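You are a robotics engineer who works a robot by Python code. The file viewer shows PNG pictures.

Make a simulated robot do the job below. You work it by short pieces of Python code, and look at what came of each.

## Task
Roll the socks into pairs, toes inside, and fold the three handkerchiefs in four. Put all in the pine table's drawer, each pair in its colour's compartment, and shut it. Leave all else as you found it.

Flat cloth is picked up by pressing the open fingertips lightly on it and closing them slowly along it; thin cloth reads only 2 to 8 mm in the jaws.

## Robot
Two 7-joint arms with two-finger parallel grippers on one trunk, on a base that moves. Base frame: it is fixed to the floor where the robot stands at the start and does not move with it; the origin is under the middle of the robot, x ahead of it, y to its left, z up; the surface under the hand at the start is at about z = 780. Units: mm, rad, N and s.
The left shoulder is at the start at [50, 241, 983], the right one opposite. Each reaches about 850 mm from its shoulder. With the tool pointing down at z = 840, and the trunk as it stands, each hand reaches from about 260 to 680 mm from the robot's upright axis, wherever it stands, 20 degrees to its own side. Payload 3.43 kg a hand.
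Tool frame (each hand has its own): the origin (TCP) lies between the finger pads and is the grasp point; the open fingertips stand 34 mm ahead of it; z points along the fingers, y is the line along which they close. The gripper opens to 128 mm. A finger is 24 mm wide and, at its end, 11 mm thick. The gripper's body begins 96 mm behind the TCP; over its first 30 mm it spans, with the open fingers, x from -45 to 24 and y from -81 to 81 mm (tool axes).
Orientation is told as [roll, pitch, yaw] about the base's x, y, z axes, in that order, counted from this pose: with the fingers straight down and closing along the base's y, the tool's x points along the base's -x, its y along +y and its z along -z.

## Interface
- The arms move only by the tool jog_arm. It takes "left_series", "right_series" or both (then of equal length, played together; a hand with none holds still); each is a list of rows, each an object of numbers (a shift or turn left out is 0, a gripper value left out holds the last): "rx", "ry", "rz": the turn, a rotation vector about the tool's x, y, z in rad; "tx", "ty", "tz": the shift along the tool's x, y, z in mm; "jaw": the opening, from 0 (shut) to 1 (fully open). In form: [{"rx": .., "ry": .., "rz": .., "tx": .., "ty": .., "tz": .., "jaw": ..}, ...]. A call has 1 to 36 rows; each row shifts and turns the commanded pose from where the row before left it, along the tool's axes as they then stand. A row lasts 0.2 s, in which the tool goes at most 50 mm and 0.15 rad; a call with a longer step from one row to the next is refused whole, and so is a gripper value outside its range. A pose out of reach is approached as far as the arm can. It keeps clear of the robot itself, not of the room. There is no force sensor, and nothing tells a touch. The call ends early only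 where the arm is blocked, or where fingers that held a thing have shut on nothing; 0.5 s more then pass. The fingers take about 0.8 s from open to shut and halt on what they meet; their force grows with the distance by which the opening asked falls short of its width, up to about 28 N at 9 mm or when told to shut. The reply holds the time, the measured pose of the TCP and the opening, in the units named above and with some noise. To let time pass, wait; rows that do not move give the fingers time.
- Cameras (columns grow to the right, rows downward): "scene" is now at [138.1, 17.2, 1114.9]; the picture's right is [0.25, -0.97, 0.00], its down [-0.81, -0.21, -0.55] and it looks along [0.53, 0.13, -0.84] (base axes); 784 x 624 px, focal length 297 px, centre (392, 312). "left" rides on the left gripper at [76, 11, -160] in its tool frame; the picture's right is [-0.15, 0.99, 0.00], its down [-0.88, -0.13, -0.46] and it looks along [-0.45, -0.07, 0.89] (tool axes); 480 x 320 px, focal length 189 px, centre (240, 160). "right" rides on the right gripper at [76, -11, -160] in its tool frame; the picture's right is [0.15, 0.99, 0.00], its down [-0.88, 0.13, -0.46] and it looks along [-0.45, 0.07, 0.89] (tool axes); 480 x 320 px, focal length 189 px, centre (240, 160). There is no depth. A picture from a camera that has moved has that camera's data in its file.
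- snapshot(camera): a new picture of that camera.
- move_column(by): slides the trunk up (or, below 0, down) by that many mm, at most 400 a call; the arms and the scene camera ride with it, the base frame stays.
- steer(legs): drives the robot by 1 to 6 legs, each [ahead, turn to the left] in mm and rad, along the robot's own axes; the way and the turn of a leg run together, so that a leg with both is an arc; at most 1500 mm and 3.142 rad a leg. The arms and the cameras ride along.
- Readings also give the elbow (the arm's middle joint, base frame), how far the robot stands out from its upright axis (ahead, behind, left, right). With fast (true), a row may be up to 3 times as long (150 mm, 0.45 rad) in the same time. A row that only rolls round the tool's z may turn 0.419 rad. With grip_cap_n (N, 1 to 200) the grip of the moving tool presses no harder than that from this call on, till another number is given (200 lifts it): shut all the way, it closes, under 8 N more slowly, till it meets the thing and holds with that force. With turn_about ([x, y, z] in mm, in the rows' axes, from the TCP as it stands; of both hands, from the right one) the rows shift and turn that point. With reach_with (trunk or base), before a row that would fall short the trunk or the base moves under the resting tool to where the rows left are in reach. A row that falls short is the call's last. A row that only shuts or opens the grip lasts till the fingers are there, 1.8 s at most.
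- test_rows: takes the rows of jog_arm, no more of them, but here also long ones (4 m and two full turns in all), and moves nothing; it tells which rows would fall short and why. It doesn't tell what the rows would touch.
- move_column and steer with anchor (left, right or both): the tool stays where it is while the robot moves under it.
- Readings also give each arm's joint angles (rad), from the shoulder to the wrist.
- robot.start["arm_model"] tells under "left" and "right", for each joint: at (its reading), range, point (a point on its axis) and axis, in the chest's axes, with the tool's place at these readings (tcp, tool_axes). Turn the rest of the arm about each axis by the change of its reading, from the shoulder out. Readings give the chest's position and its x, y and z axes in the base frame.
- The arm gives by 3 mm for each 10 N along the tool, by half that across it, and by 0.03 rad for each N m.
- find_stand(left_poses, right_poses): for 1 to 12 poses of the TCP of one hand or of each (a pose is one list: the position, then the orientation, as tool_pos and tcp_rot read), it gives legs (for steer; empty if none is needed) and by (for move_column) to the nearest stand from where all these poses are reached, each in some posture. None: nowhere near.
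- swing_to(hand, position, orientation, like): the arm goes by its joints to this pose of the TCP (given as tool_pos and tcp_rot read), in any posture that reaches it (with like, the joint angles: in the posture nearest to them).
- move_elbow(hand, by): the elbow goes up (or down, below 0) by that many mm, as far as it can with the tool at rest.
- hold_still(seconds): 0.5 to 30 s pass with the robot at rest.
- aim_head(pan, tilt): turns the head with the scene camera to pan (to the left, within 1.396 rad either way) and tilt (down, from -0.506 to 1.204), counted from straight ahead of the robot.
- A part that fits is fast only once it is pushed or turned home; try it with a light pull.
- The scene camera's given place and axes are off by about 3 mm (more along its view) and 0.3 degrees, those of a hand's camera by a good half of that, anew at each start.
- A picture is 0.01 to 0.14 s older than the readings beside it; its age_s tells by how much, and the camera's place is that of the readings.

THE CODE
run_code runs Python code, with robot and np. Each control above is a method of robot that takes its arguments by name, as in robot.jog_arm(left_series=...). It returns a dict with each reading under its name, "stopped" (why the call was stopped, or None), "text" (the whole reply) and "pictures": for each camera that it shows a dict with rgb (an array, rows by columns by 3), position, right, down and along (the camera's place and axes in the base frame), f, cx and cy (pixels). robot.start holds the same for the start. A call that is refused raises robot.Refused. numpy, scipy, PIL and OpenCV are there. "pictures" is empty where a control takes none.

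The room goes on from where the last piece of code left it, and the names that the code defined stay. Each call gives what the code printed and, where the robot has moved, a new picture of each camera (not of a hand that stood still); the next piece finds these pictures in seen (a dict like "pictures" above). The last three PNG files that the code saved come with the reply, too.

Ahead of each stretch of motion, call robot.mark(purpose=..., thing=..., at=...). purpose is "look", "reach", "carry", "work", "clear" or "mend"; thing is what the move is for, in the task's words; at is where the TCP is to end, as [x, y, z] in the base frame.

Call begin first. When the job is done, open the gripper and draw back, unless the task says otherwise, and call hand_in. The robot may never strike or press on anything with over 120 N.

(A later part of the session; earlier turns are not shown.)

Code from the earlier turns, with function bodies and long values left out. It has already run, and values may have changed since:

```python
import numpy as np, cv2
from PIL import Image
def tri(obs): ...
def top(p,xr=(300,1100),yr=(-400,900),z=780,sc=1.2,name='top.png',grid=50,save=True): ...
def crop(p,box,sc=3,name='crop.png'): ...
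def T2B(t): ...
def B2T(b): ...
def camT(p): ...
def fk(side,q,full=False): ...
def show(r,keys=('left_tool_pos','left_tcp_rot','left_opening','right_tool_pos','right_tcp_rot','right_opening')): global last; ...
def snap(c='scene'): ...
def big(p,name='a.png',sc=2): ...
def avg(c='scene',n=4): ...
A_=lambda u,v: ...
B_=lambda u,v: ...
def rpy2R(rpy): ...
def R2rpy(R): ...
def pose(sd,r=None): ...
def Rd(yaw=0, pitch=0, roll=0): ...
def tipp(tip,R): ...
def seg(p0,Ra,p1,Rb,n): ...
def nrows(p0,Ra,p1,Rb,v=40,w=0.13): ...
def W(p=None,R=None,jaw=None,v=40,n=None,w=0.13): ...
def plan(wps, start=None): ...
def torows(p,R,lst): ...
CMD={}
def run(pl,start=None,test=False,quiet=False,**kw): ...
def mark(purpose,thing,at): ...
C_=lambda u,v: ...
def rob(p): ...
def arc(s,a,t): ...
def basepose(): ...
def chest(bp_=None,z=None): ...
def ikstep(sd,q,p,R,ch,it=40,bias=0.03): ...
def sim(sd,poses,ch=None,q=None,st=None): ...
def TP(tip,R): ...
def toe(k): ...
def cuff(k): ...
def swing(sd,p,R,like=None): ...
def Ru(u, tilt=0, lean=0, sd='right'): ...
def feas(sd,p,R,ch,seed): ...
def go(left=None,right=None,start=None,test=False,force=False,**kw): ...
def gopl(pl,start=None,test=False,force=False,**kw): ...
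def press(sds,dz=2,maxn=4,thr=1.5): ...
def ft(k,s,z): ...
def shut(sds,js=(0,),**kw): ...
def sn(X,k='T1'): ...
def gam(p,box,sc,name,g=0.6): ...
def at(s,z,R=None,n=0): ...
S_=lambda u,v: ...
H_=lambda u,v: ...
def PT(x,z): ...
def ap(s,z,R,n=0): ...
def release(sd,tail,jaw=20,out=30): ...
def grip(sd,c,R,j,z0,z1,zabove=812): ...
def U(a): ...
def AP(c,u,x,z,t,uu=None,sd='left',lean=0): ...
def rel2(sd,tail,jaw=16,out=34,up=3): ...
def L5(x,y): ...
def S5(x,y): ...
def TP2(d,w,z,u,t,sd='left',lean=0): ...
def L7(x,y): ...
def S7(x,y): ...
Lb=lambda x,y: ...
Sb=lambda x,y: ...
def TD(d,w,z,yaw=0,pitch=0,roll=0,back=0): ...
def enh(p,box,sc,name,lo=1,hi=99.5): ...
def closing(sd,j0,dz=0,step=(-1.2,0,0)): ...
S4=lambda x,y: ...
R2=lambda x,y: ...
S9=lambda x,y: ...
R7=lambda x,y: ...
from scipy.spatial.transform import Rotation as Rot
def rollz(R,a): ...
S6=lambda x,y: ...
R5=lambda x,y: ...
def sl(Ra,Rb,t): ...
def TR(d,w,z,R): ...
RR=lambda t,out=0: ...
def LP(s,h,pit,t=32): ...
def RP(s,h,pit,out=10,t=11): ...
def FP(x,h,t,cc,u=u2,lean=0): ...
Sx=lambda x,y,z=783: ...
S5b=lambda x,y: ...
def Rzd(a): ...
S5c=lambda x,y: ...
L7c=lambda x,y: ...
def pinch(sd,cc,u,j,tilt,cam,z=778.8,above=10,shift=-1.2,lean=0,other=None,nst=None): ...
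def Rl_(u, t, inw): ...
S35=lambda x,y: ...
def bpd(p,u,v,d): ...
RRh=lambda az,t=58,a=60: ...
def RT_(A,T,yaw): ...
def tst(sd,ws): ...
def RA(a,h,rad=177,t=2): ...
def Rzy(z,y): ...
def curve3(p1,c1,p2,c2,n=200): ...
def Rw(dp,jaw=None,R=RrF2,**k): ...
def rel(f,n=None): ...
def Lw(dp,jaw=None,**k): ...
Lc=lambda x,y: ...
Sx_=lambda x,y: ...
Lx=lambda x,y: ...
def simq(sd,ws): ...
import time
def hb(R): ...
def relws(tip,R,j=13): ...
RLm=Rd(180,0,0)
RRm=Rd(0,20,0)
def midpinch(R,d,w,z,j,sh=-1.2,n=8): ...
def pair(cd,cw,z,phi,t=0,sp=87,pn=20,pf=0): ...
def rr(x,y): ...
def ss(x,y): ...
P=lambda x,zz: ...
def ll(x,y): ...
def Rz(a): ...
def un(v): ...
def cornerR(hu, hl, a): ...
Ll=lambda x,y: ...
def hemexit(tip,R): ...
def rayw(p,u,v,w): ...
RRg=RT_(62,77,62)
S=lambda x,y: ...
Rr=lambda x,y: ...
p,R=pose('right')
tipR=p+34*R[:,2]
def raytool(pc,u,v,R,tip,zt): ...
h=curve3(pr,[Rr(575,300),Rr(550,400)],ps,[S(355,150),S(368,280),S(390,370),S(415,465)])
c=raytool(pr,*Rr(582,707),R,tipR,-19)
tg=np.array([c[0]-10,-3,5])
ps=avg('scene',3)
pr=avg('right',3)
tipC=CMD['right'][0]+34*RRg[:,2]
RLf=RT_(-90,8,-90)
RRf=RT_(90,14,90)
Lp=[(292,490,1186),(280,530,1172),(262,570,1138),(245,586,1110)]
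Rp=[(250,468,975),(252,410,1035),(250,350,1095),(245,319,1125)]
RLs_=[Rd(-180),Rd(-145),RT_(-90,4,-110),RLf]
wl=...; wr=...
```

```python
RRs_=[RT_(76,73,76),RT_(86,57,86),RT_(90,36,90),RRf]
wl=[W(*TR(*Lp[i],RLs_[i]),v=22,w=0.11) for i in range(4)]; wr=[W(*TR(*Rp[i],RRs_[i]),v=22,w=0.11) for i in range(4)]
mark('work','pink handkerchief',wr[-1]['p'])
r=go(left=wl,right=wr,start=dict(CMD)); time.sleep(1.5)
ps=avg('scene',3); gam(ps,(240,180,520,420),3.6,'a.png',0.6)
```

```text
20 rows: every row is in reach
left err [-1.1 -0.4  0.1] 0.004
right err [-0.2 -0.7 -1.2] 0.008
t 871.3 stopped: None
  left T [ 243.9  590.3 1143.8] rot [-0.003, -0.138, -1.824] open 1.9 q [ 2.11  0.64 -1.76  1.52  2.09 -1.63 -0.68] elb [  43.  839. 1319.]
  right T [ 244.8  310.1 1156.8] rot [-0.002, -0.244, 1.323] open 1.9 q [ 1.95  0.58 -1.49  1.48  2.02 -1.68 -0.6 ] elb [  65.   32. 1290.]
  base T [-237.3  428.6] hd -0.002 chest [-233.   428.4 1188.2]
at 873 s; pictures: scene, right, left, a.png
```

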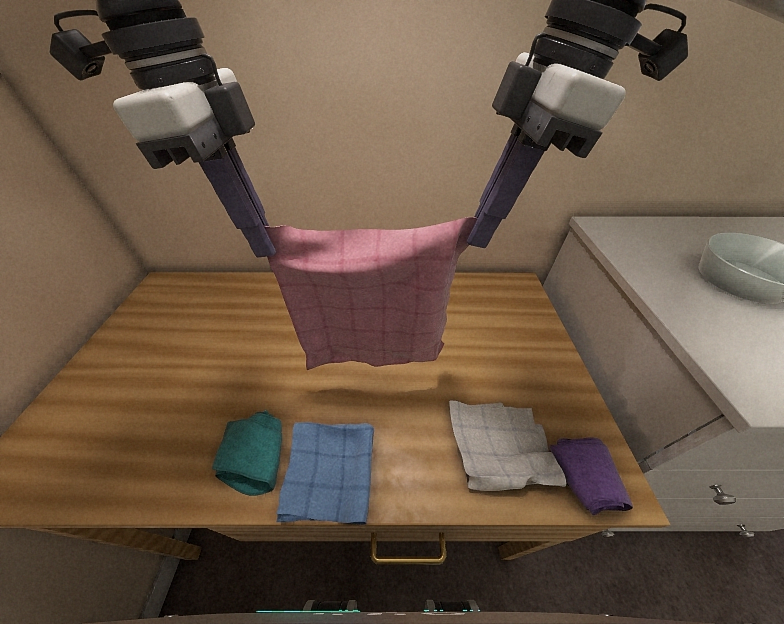

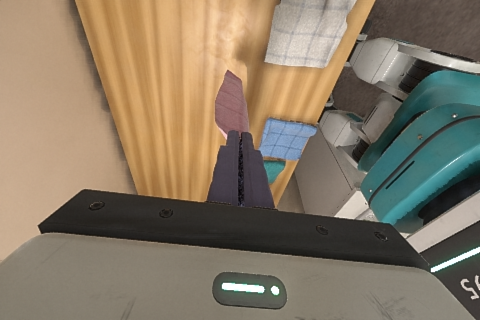

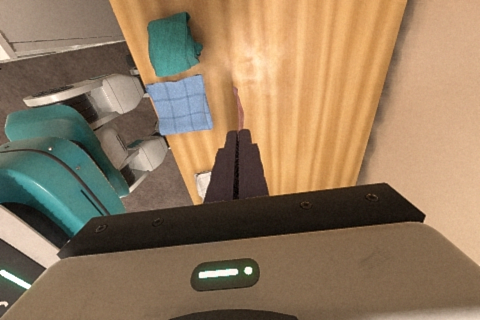

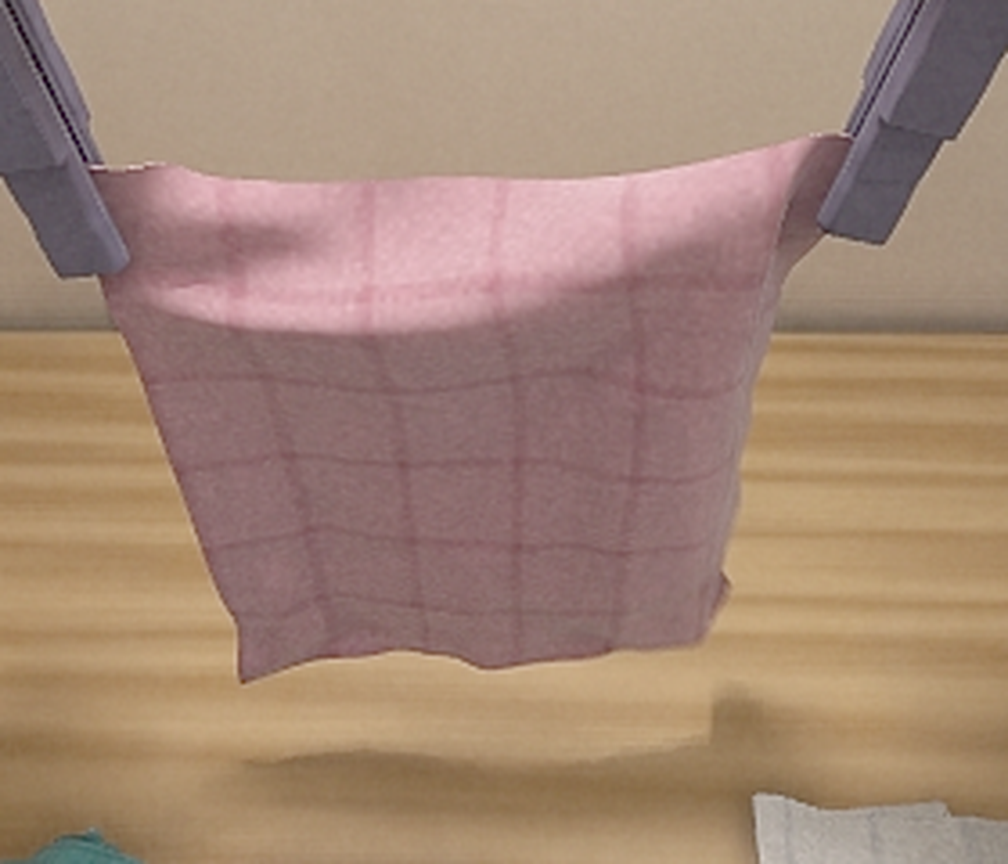

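```python
RLf=RT_(-90,3,-90); RRf=RT_(-90,5,90)
wl=[W(*TR(195,606,1078,RLf),v=12,w=0.08)]; wr=[W(*TR(195,321,1084,RRf),v=12,w=0.08)]
r=go(left=wl,right=wr,start=dict(CMD),test=True); print(simq('right',wr),simq('left',wl))
if 'short' not in r['text']:
    mark('work','pink handkerchief',wr[-1]['p'])
    r=go(left=wl,right=wr,start=dict(CMD)); time.sleep(1.2)
    ps=avg('scene',3); gam(ps,(190,230,540,450),3,'a.png',0.6)
```

```text
6 rows: every row is in reach
[ 2.02740787  0.44598795 -1.62882229  1.65862277  1.9634539  -1.75506097
 -0.35435649] [ 2.13454846  0.74480068 -1.78390113  1.78986425  2.03524989 -1.61170706
 -0.54785017]
6 rows: every row is in reach
left err [-0.1 -0.   0. ] 0.002
right err [-0.7 -0.5 -1.6] 0.01
t 875.7 stopped: None
  left T [ 194.9  607.8 1112. ] rot [-0.002, -0.052, -1.826] open 1.9 q [ 2.15  0.75 -1.8   1.79  2.04 -1.6  -0.55] elb [  23.  865. 1316.]
  right T [ 194.3  323.4 1116.3] rot [-0.003, 0.085, 1.323] open 1.9 q [ 2.01  0.45 -1.61  1.67  1.95 -1.76 -0.36] elb [  76.   70. 1311.]
  base T [-237.3  428.6] hd -0.002 chest [-233.   428.5 1188.4]
at 877 s; pictures: scene, right, left, a.png
```

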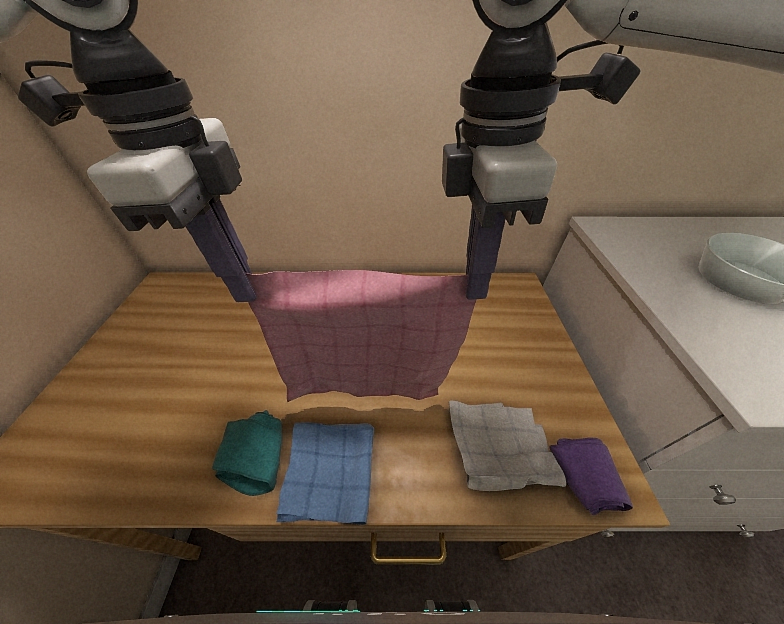

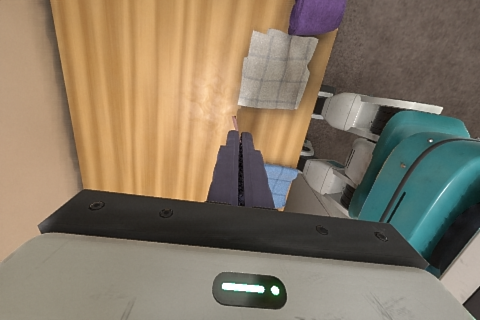

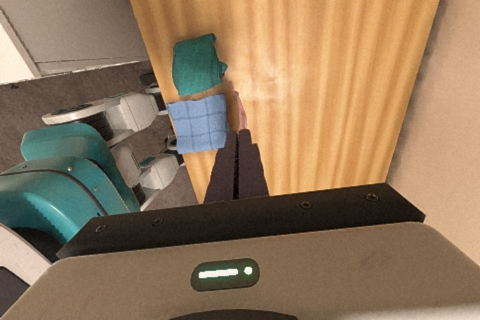

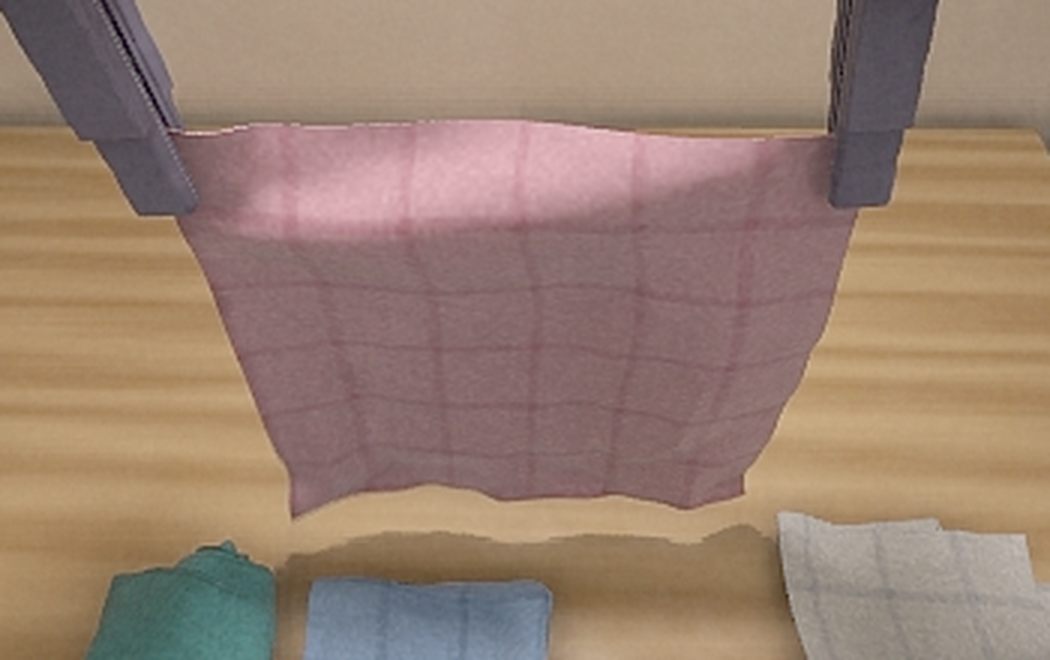

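```python
def tl(R,t): return Rot.from_rotvec(-np.radians(t)*np.array([0,1,0])).as_matrix()@R
lay=[(201,1052,0),(232,1024,0),(282,985,3),(355,918,12),(425,860,23),(466,829,30)]
wl=[W(*TR(d,608,z,tl(RLf,t)),v=22) for d,z,t in lay]; wr=[W(*TR(d,320,z+5,tl(RRf,t)),v=22) for d,z,t in lay]
r=go(left=wl,right=wr,start=dict(CMD),test=True); print(simq('right',wr),simq('left',wl))
if 'short' not in r['text']:
    mark('work','pink handkerchief',wr[-1]['p'])
    r=go(left=wl,right=wr,start=dict(CMD))
    ps=avg('scene',3); top(ps,(150,560),(240,680),783,2.2,'top.png')
```

```text
19 rows: every row is in reach
[ 1.49982088  0.1883194  -1.89443509  1.02335565  1.16266897 -1.00752491
 -0.4900723 ] [ 1.52583376  0.45276483 -1.93558542  1.16648363  1.2840869  -0.79642752
 -0.65805252]
19 rows: every row is in reach
left err [-1.3 -0.3 -0.6] 0.003
right err [0.7 2.  0.1] 0.007
t 881.6 stopped: None
  left T [447.7 609.4 857.8] rot [0.527, -0.044, -1.855] open 1.9 q [ 1.57  0.44 -2.02  1.18  1.32 -0.76 -0.62] elb [ 106.  785. 1179.]
  right T [449.8 325.  863.4] rot [-0.531, 0.077, 1.274] open 1.9 q [ 1.51  0.18 -1.92  1.02  1.17 -1.   -0.48] elb [ 123.  151. 1162.]
  base T [-237.3  428.6] hd -0.002 chest [-233.1  428.6 1188.1]
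at 882 s; pictures: scene, right, left, top.png
```

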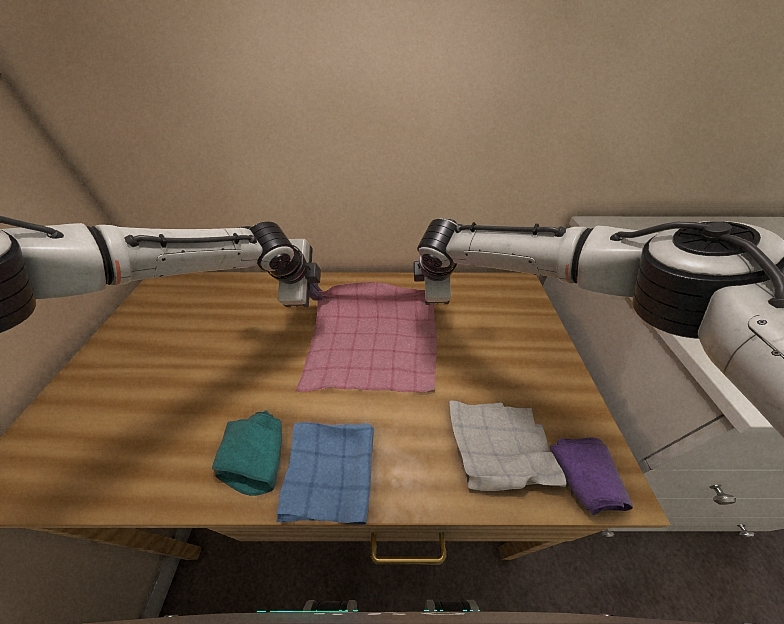

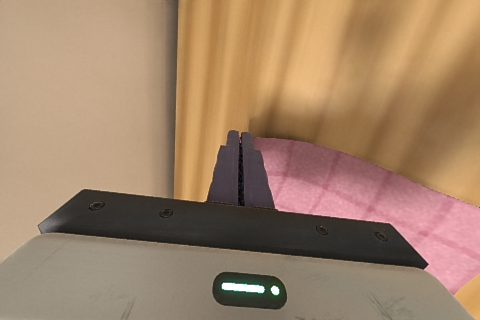

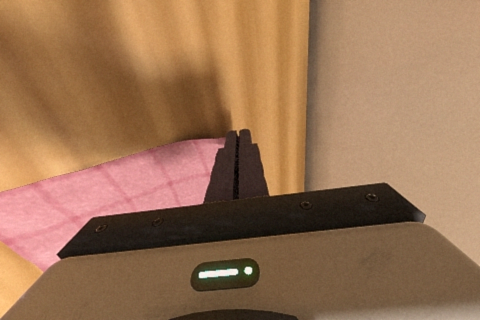

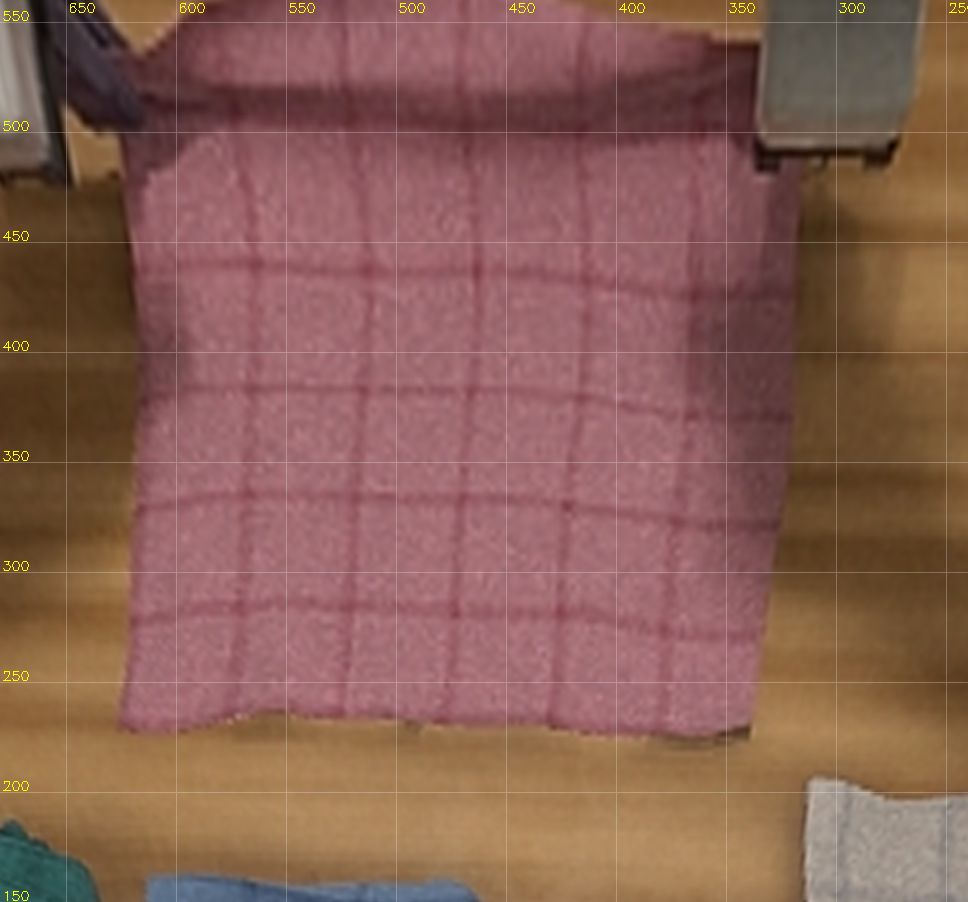

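```python
fold=[(445,852,34,2),(390,882,39,6),(335,866,43,10),(295,826,43,12),(274,799,43,13)]
wl=[W(*TR(d,608+s,z,tl(RLf,t)),v=20) for d,z,t,s in fold]; wr=[W(*TR(d-7*s/13,320+s,z+1,tl(RRf,t)),v=20) for d,z,t,s in fold]
r=go(left=wl,right=wr,start=dict(CMD),test=True); print(simq('right',wr),simq('left',wl))
if 'short' not in r['text']:
    mark('work','pink handkerchief',wr[-1]['p'])
    r=go(left=wl,right=wr,start=dict(CMD))
    ps=avg('scene',3); top(ps,(150,460),(260,700),783,2.2,'top.png')
    pl=avg('left',3); big(pl,'l.png',2); pr=avg('right',3); big(pr,'r.png',2)
```

```text
15 rows: every row is in reach
[ 1.40863168  0.37987826 -2.07115097  1.97540918  0.45228114 -1.4310655
  0.40308792] [ 1.37556068  0.86157037 -2.06082069  2.11152545  0.24165435 -1.07641348
  0.21601025]
15 rows: every row is in reach
left err [-0.8 -0.8 -0.2] 0.006
right err [ 0.9 -0.2 -1.9] 0.012
t 885.4 stopped: None
  left T [250.1 621.9 823.6] rot [0.745, -0.04, -1.862] open 1.9 q [ 1.47  0.83 -2.17  2.11  0.25 -1.06  0.3 ] elb [  38.  886. 1154.]
  right T [244.8 335.7 822.9] rot [-0.759, 0.063, 1.264] open 1.9 q [ 1.47  0.34 -2.15  1.97  0.47 -1.39  0.47] elb [ 110.   97. 1148.]
  base T [-237.3  428.6] hd -0.002 chest [-232.9  428.5 1188.3]
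at 886 s; pictures: scene, right, left, top.png, l.png, r.png
```

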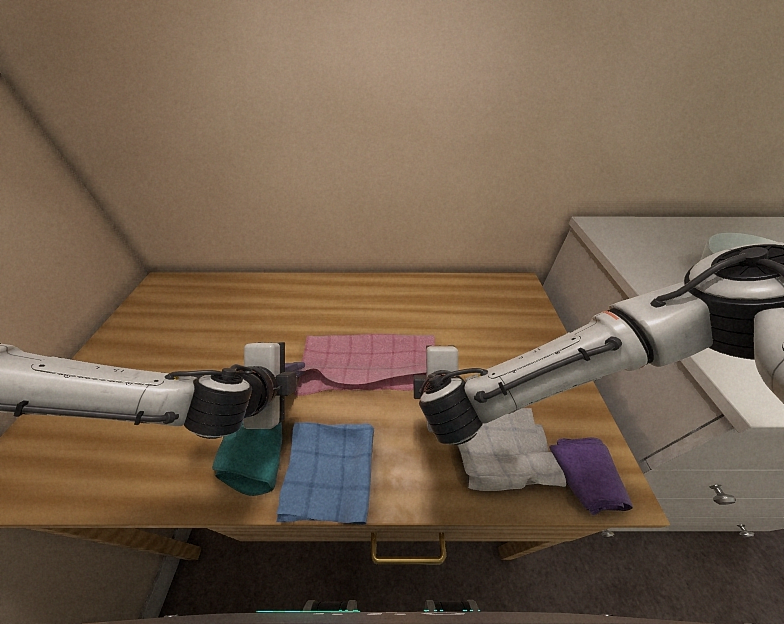

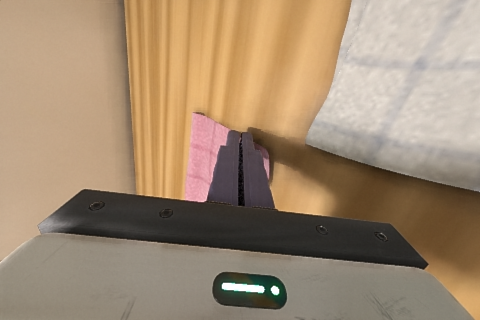

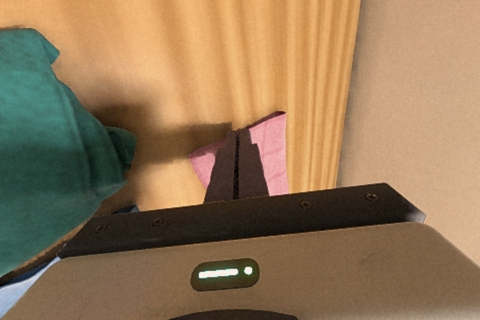

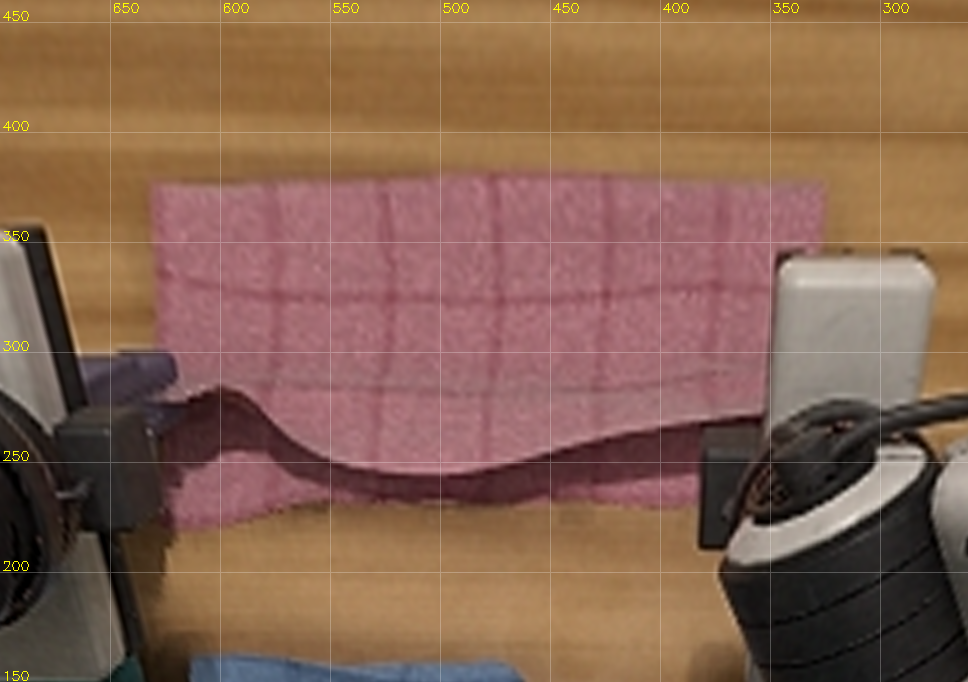

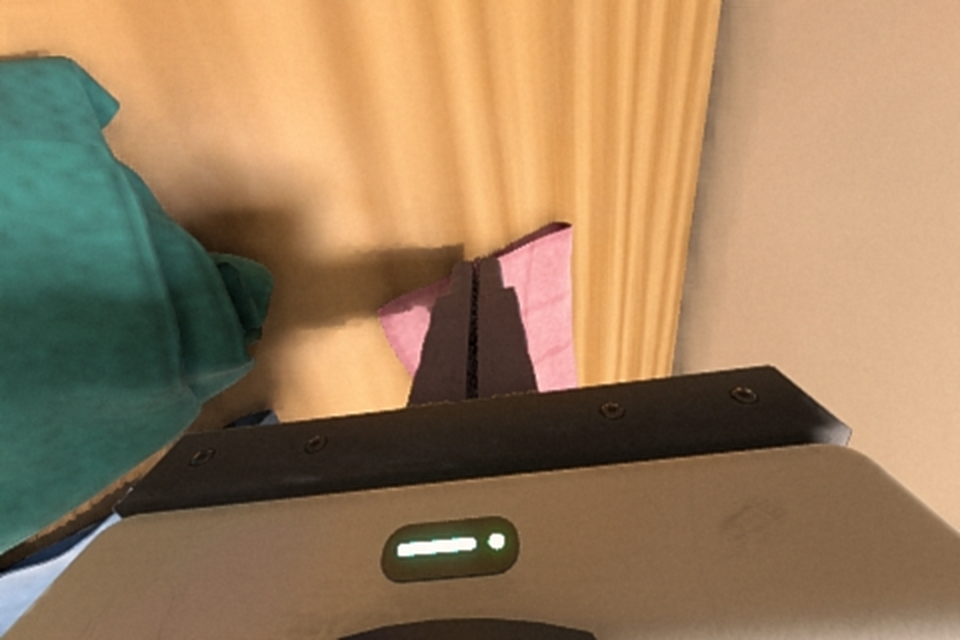

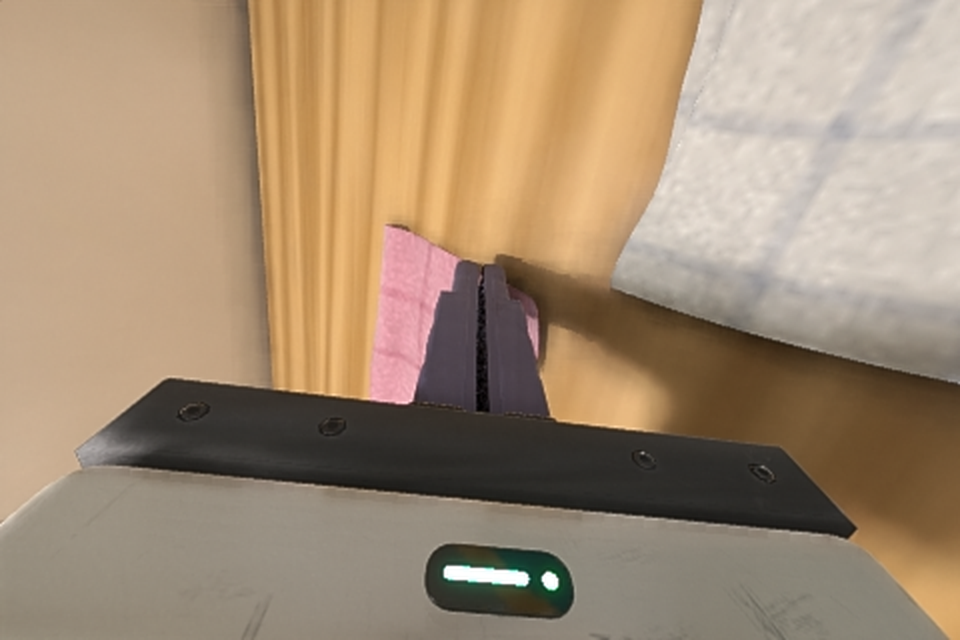

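```python
RL4=CMD['left'][1]; RR4=CMD['right'][1]
tL=CMD['left'][0]+34*RL4[:,2]; tR=CMD['right'][0]+34*RR4[:,2]
def relws2(tip,R,s,j=13):
    tip=np.array(tip,float)
    return [W(tipp(tip+[-2,1*s,0],R),R,0,n=1), W(tipp(tip+[-3,2*s,1],R),R,j,n=1), W(tipp(tip+[-4,3*s,2],R),R,j,n=1), W(tipp(tip+[-5,4*s,2],R),R,j,n=1),W(tipp(tip+[-6,6*s,2],R),R,j,n=1),
            W(tipp(tip+[-12,24*s,3],R),R,j,n=3), W(tipp(tip+[-16,34*s,16],R),R,j,n=1)]
wl=relws2(tL,RL4,1)+[W(*TR(272,645,855,sl(RL4,RLm,0.25)),jaw=30,v=30)]
wr=relws2(tR,RR4,-1)+[W(*TR(255,305,855,sl(RR4,RRm,0.25)),jaw=30,v=30)]
mark('clear','pink handkerchief',wr[-1]['p'])
r=go(left=wl,right=wr,start=dict(CMD))
ps=avg('scene',4); top(ps,(150,460),(260,700),783,2.2,'top.png')
```

```text
13 rows: every row is in reach
left err [-0.3 -0.1 -0.5] 0.004
right err [ 1.3  0.7 -1.1] 0.009
t 888.6 stopped: None
  left T [253.5 650.1 882.8] rot [0.583, 0.08, -2.234] open 29.8 q [ 1.76  1.01 -2.19  2.14  0.79 -0.82 -0.52] elb [  -5.  923. 1210.]
  right T [236.  310.1 880.8] rot [-0.651, -0.138, 0.929] open 29.8 q [ 1.52  0.49 -1.95  2.1   0.69 -1.49  0.64] elb [  96.   57. 1167.]
  base T [-237.3  428.6] hd -0.002 chest [-232.9  428.7 1188.1]
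at 889 s; pictures: scene, right, left, top.png
```

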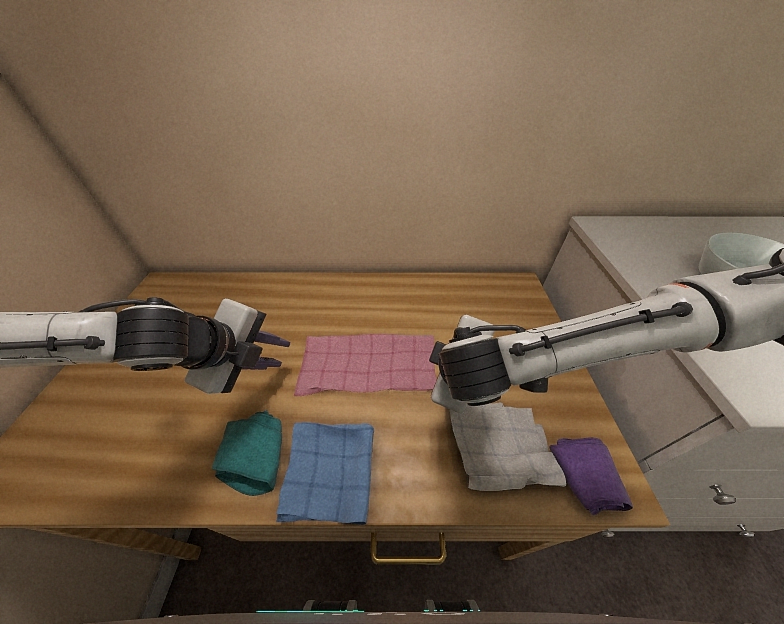

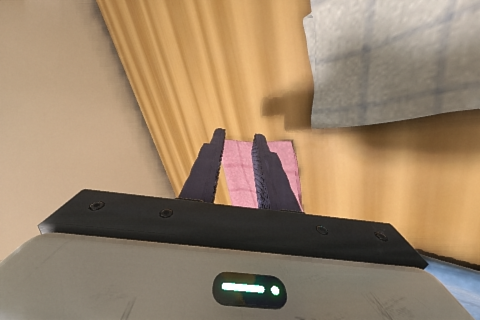

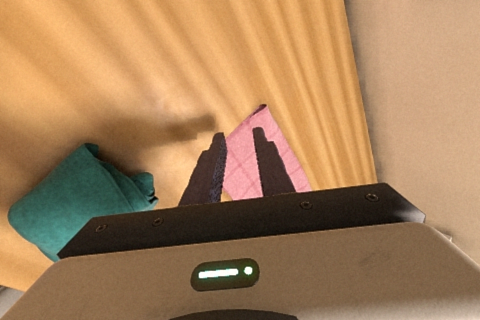

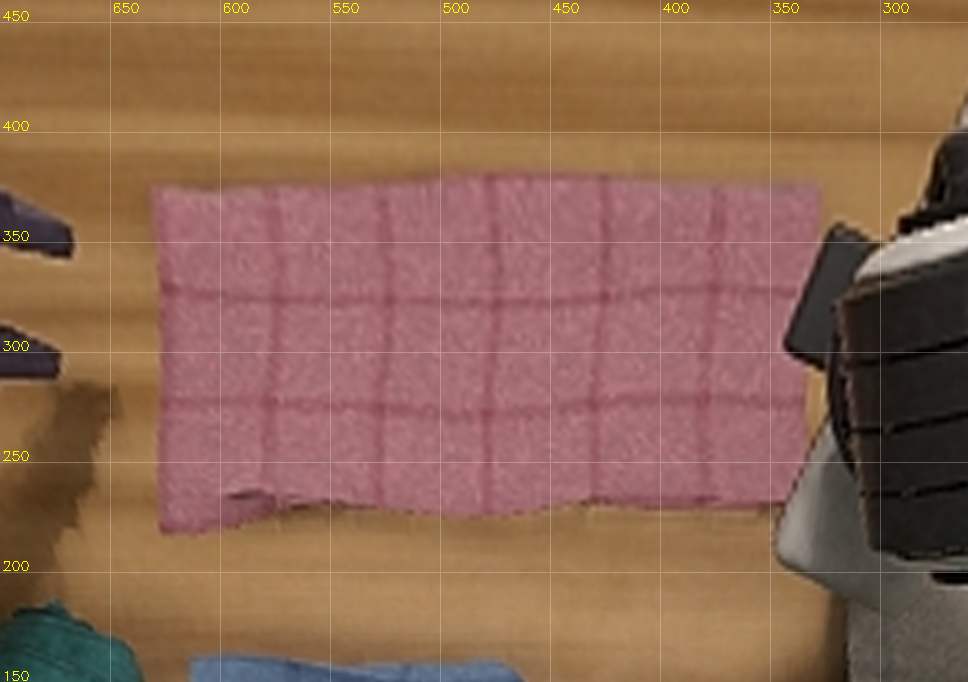

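```python
wl=[W(*TR(328,530,850,sl(RL4,RLm,0.75)),jaw=56,v=35), W(*TR(349,468,822,RLm),jaw=56,v=30), W(*TR(352,462,800,RLm),jaw=56,v=15)]
wr=[W(*TR(252,405,852,sl(RR4,RRm,0.75)),jaw=56,v=35), W(*TR(257,458,826,RRm),jaw=56,v=30), W(*TR(259,463,804,RRm),jaw=56,v=15)]
mark('reach','pink handkerchief',[352,462,815])
r=go(left=wl,right=wr,start=dict(CMD))
eL=pose('left')[0]-CMD['left'][0]; eR=pose('right')[0]-CMD['right'][0]
wl=midpinch(RLm,352,462.5-eL[1],780.3-eL[2],56); wr=midpinch(RRm,258,463.5-eR[1],784.4-eR[2],56)
mark('work','pink handkerchief',[352,450,815])
r=go(left=wl,right=wr,start=dict(CMD))
pr=avg('right',3); big(pr,'r.png',2)
ps=avg('scene',4); top(ps,(150,460),(260,700),783,2.2,'top.png')
```

```text
13 rows: every row is in reach
left err [-0.2 -0.5  0.6] 0.005
right err [ 0.5  0.1 -1.4] 0.009
t 891.8 stopped: None
  left T [351.8 461.5 834.6] rot [0.002, -0.005, 2.885] open 55.8 q [ 1.5  -0.04 -1.96  0.71  1.83 -1.26 -2.42] elb [ 126.  638. 1157.]
  right T [247.9 463.1 834.5] rot [0.004, -0.353, -0.251] open 55.8 q [ 1.22  0.12 -1.58  1.55  0.87 -1.46  1.46] elb [ 107.  168. 1080.]
  base T [-237.3  428.6] hd -0.002 chest [-233.   428.6 1187.9]
15 rows: every row is in reach
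left err [-0.8  0.6  2.5] 0.003
right err [1.  1.6 1. ] 0.013
t 895.5 stopped: None
  left T [351.2 450.5 816. ] rot [-0.002, 0.0, 2.888] open 9.9 q [ 1.44 -0.09 -1.96  0.62  1.8  -1.25 -2.43] elb [ 121.  621. 1141.]
  right T [247.3 451.8 818.6] rot [0.002, -0.36, -0.251] open 10.5 q [ 1.19  0.15 -1.6   1.56  0.83 -1.44  1.46] elb [ 103.  159. 1072.]
  base T [-237.3  428.6] hd -0.002 chest [-233.6  428.8 1187.9]
at 896 s; pictures: scene, right, left, r.png, top.png
```

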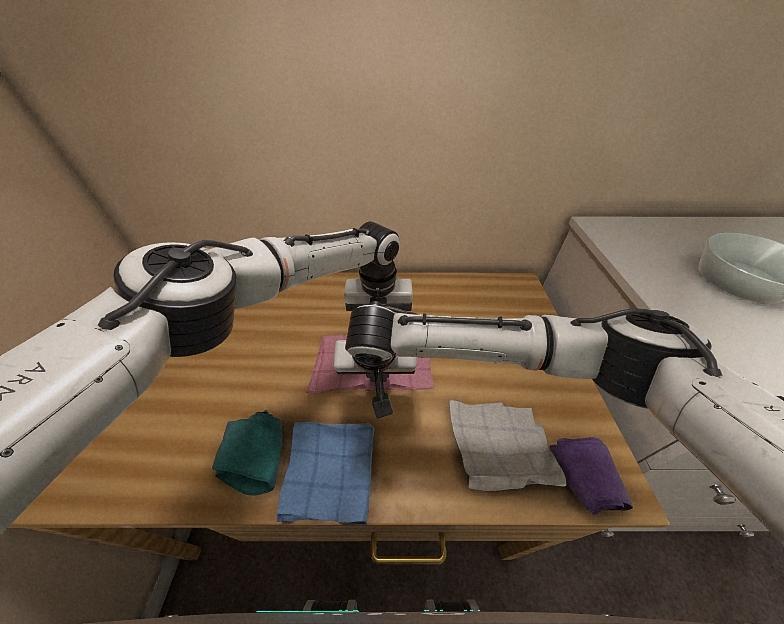

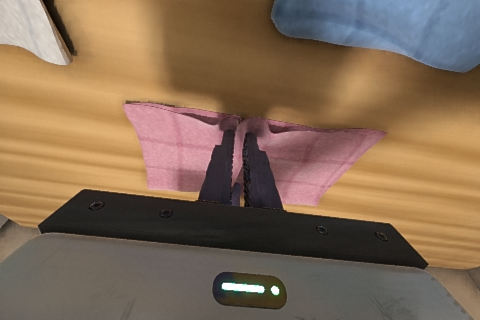

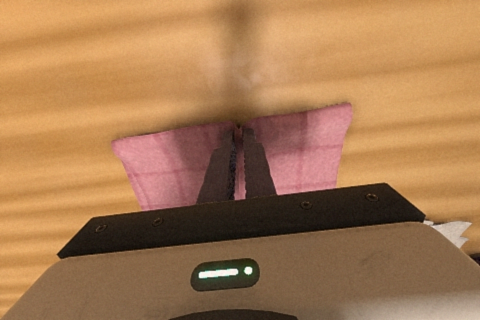

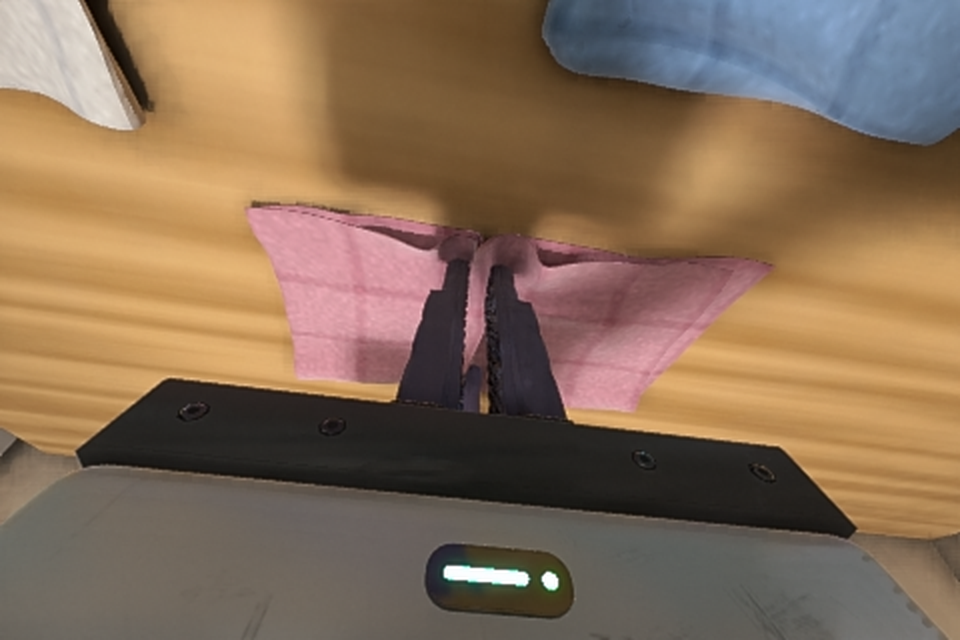

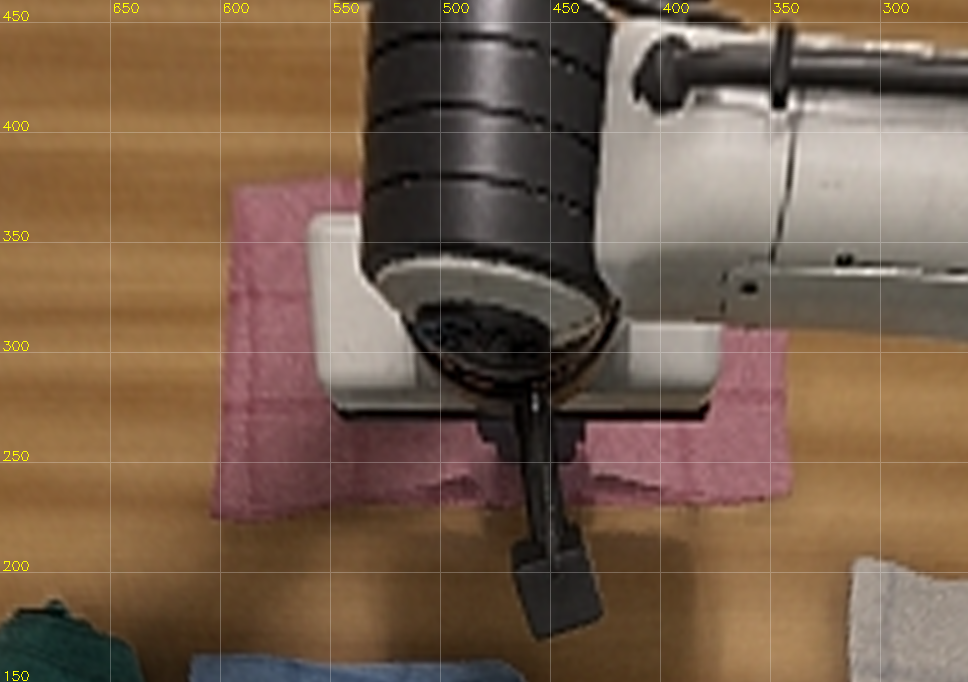

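```python
def repinch(sd,j=34,dw=5,up=7):
    p,R=CMD[sd]; t=p+34*R[:,2]
    P=lambda w,z: TR(t[0],t[1]+w,t[2]+z,R)
    js=list(np.linspace(j,0,6)[1:])+[0,0]
    return [W(*P(1.2,2.5),jaw=16,n=1),W(*P(2.4,up),jaw=24,n=1),W(*P(3.6,up+1),jaw=j,n=1),W(*P(dw,up),jaw=j,n=1),W(*P(dw,4),jaw=j,n=1),W(*P(dw,-0.5),jaw=j,n=2)]+[W(*P(dw-1.2*(i+1),-0.6),jaw=jj,n=1) for i,jj in enumerate(js)]
mark('mend','pink handkerchief',[352,446,815])
r=go(left=repinch('left'),right=repinch('right'),start=dict(CMD))
pr=avg('right',3); gam(pr,(110,70,400,215),3.5,'r.png',0.8)
ps=avg('scene',4); top(ps,(150,460),(260,700),783,2.2,'top.png')
```

```text
14 rows: every row is in reach
left err [-0.7  0.4  2.8] 0.005
right err [1.4 1.5 1.5] 0.013
t 898.6 stopped: None
  left T [351.3 446.8 815.7] rot [0.0, 0.002, 2.89] open 5.4 q [ 1.45 -0.11 -2.    0.61  1.85 -1.24 -2.44] elb [ 120.  616. 1143.]
  right T [247.7 448.3 818.5] rot [0.007, -0.359, -0.253] open 11.2 q [ 1.2   0.17 -1.61  1.57  0.84 -1.42  1.46] elb [ 103.  154. 1075.]
  base T [-237.3  428.6] hd -0.002 chest [-233.7  428.8 1188.3]
at 899 s; pictures: scene, right, left, r.png, top.png
```

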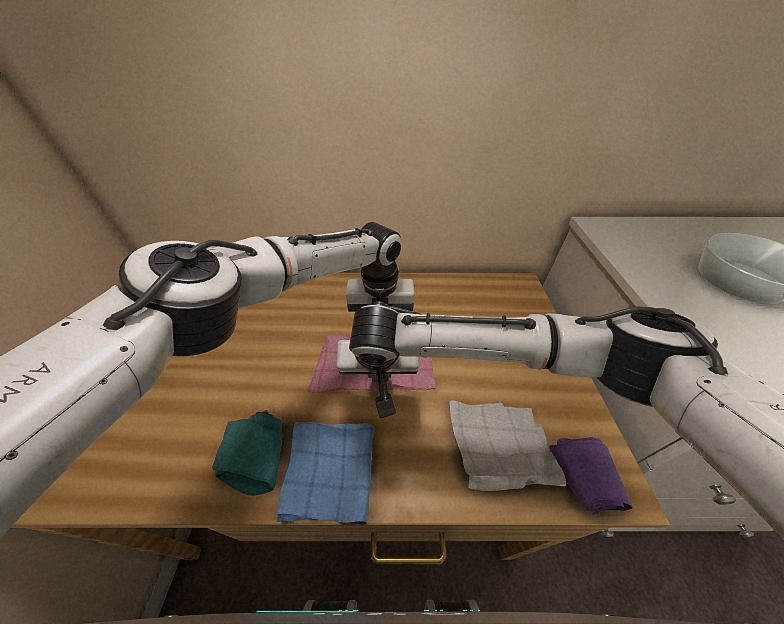

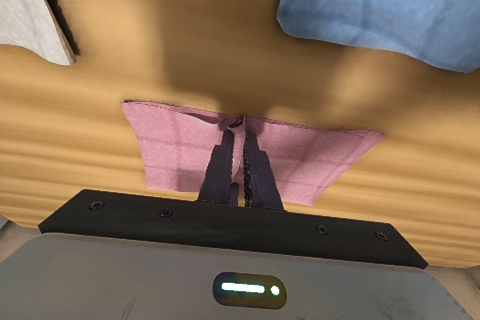

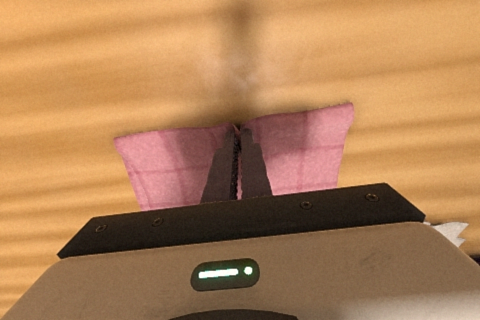

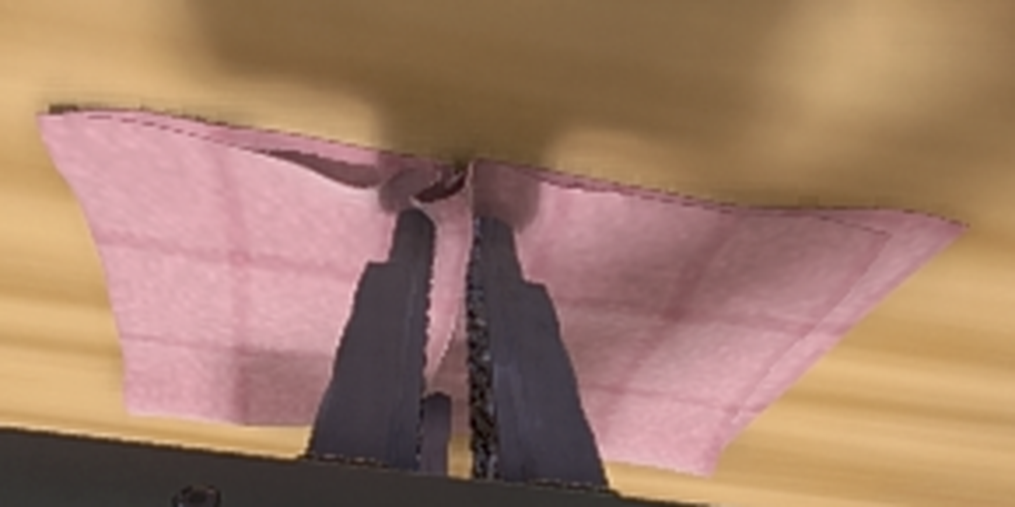

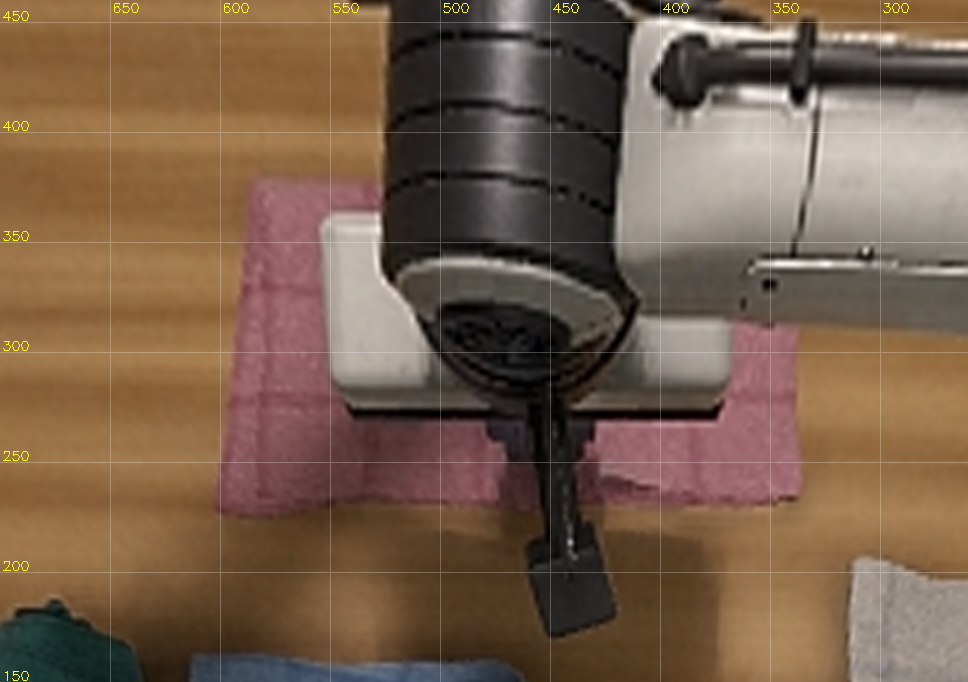

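```python
pr=avg('right',8); enh(pr,(205,100,275,160),14,'r.png'); Image.open('r.png').rotate(180).save('r.png')
pl=avg('left',6); enh(pl,(205,105,275,200),10,'l.png'); Image.open('l.png').rotate(180).save('l.png')
```

```text
at 899 s; pictures: r.png, l.png
```

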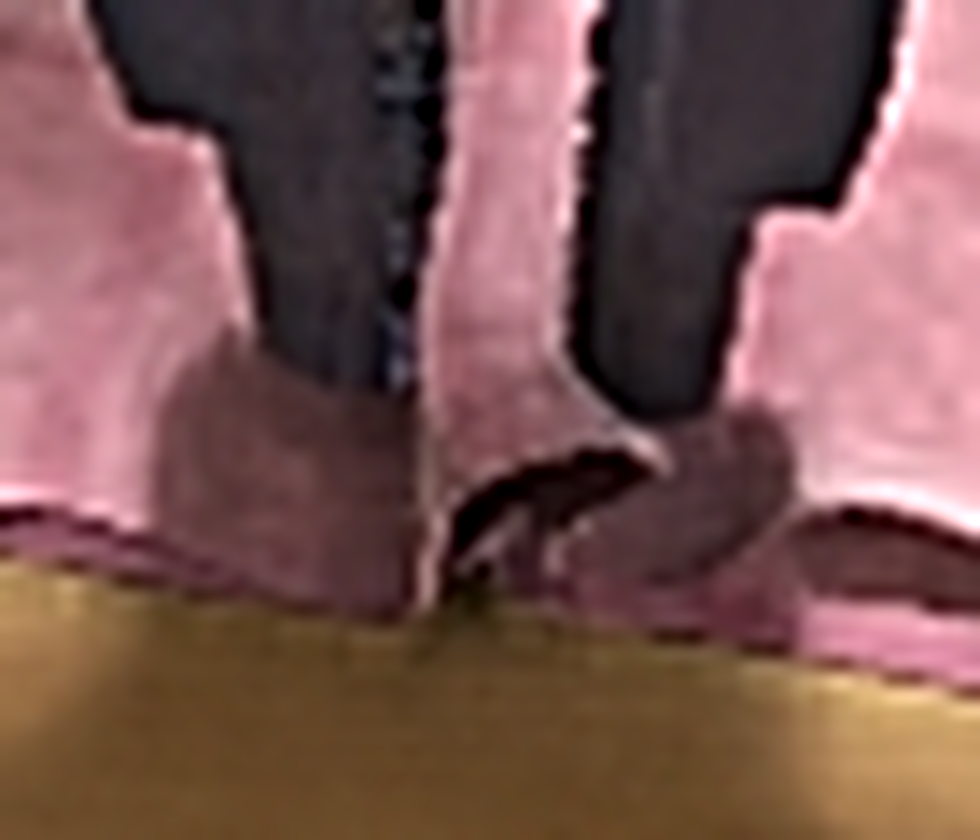

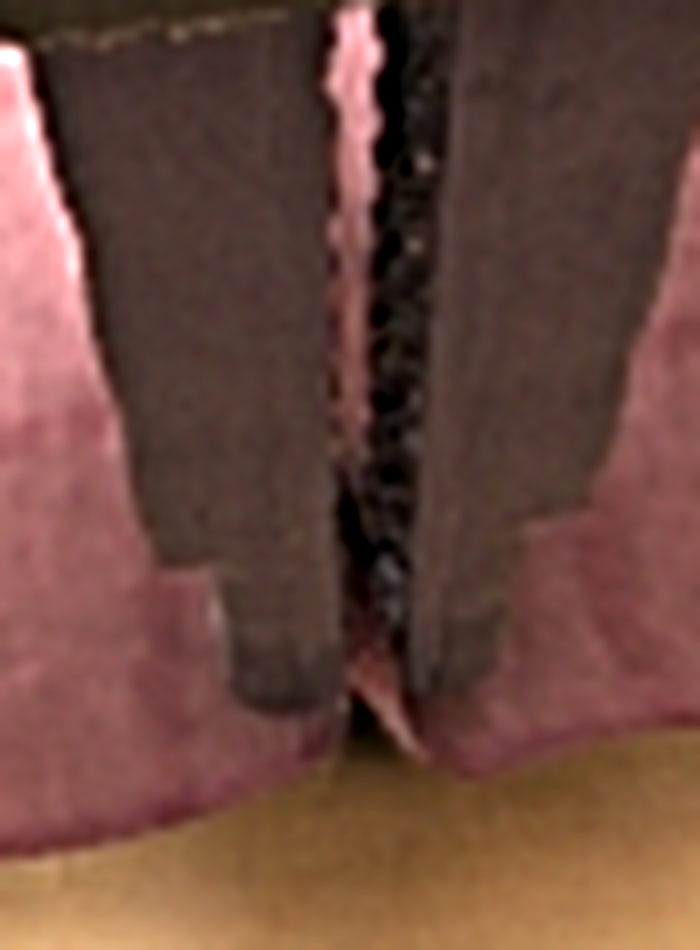

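```python
p,R=CMD['right']; t=p+34*R[:,2]
P=lambda w,z: TR(t[0],t[1]+w,t[2]+z,R)
wr=[W(*P(0,4),jaw=14,n=1),W(*P(0,10),jaw=18,n=1),W(*P(1,14),jaw=36,n=1),W(*P(2,13),jaw=56,n=1),W(*P(3,11),jaw=56,n=1)]
mark('mend','pink handkerchief',wr[-1]['p'])
r=go(right=wr,start=dict(CMD))
pr=avg('right',8); enh(pr,(175,80,305,180),8,'r.png'); Image.open('r.png').rotate(180).save('r.png')
top(pr,(200,400),(300,630),784,3,'top.png')
```

```text
5 rows: every row is in reach
right err [ 0.5  0.4 -0.9] 0.009
t 899.9 stopped: None
  left T [351.5 446.5 815.6] rot [0.0, 0.002, 2.89] open 5.3 q [ 1.45 -0.11 -2.    0.61  1.85 -1.24 -2.44] elb [ 120.  616. 1143.]
  right T [246.9 450.2 827.1] rot [-0.002, -0.356, -0.25] open 56.1 q [ 1.21  0.16 -1.6   1.58  0.86 -1.45  1.46] elb [ 105.  157. 1078.]
  base T [-237.3  428.6] hd -0.002 chest [-233.3  428.7 1188.3]
at 900 s; pictures: scene, right, r.png, top.png
```

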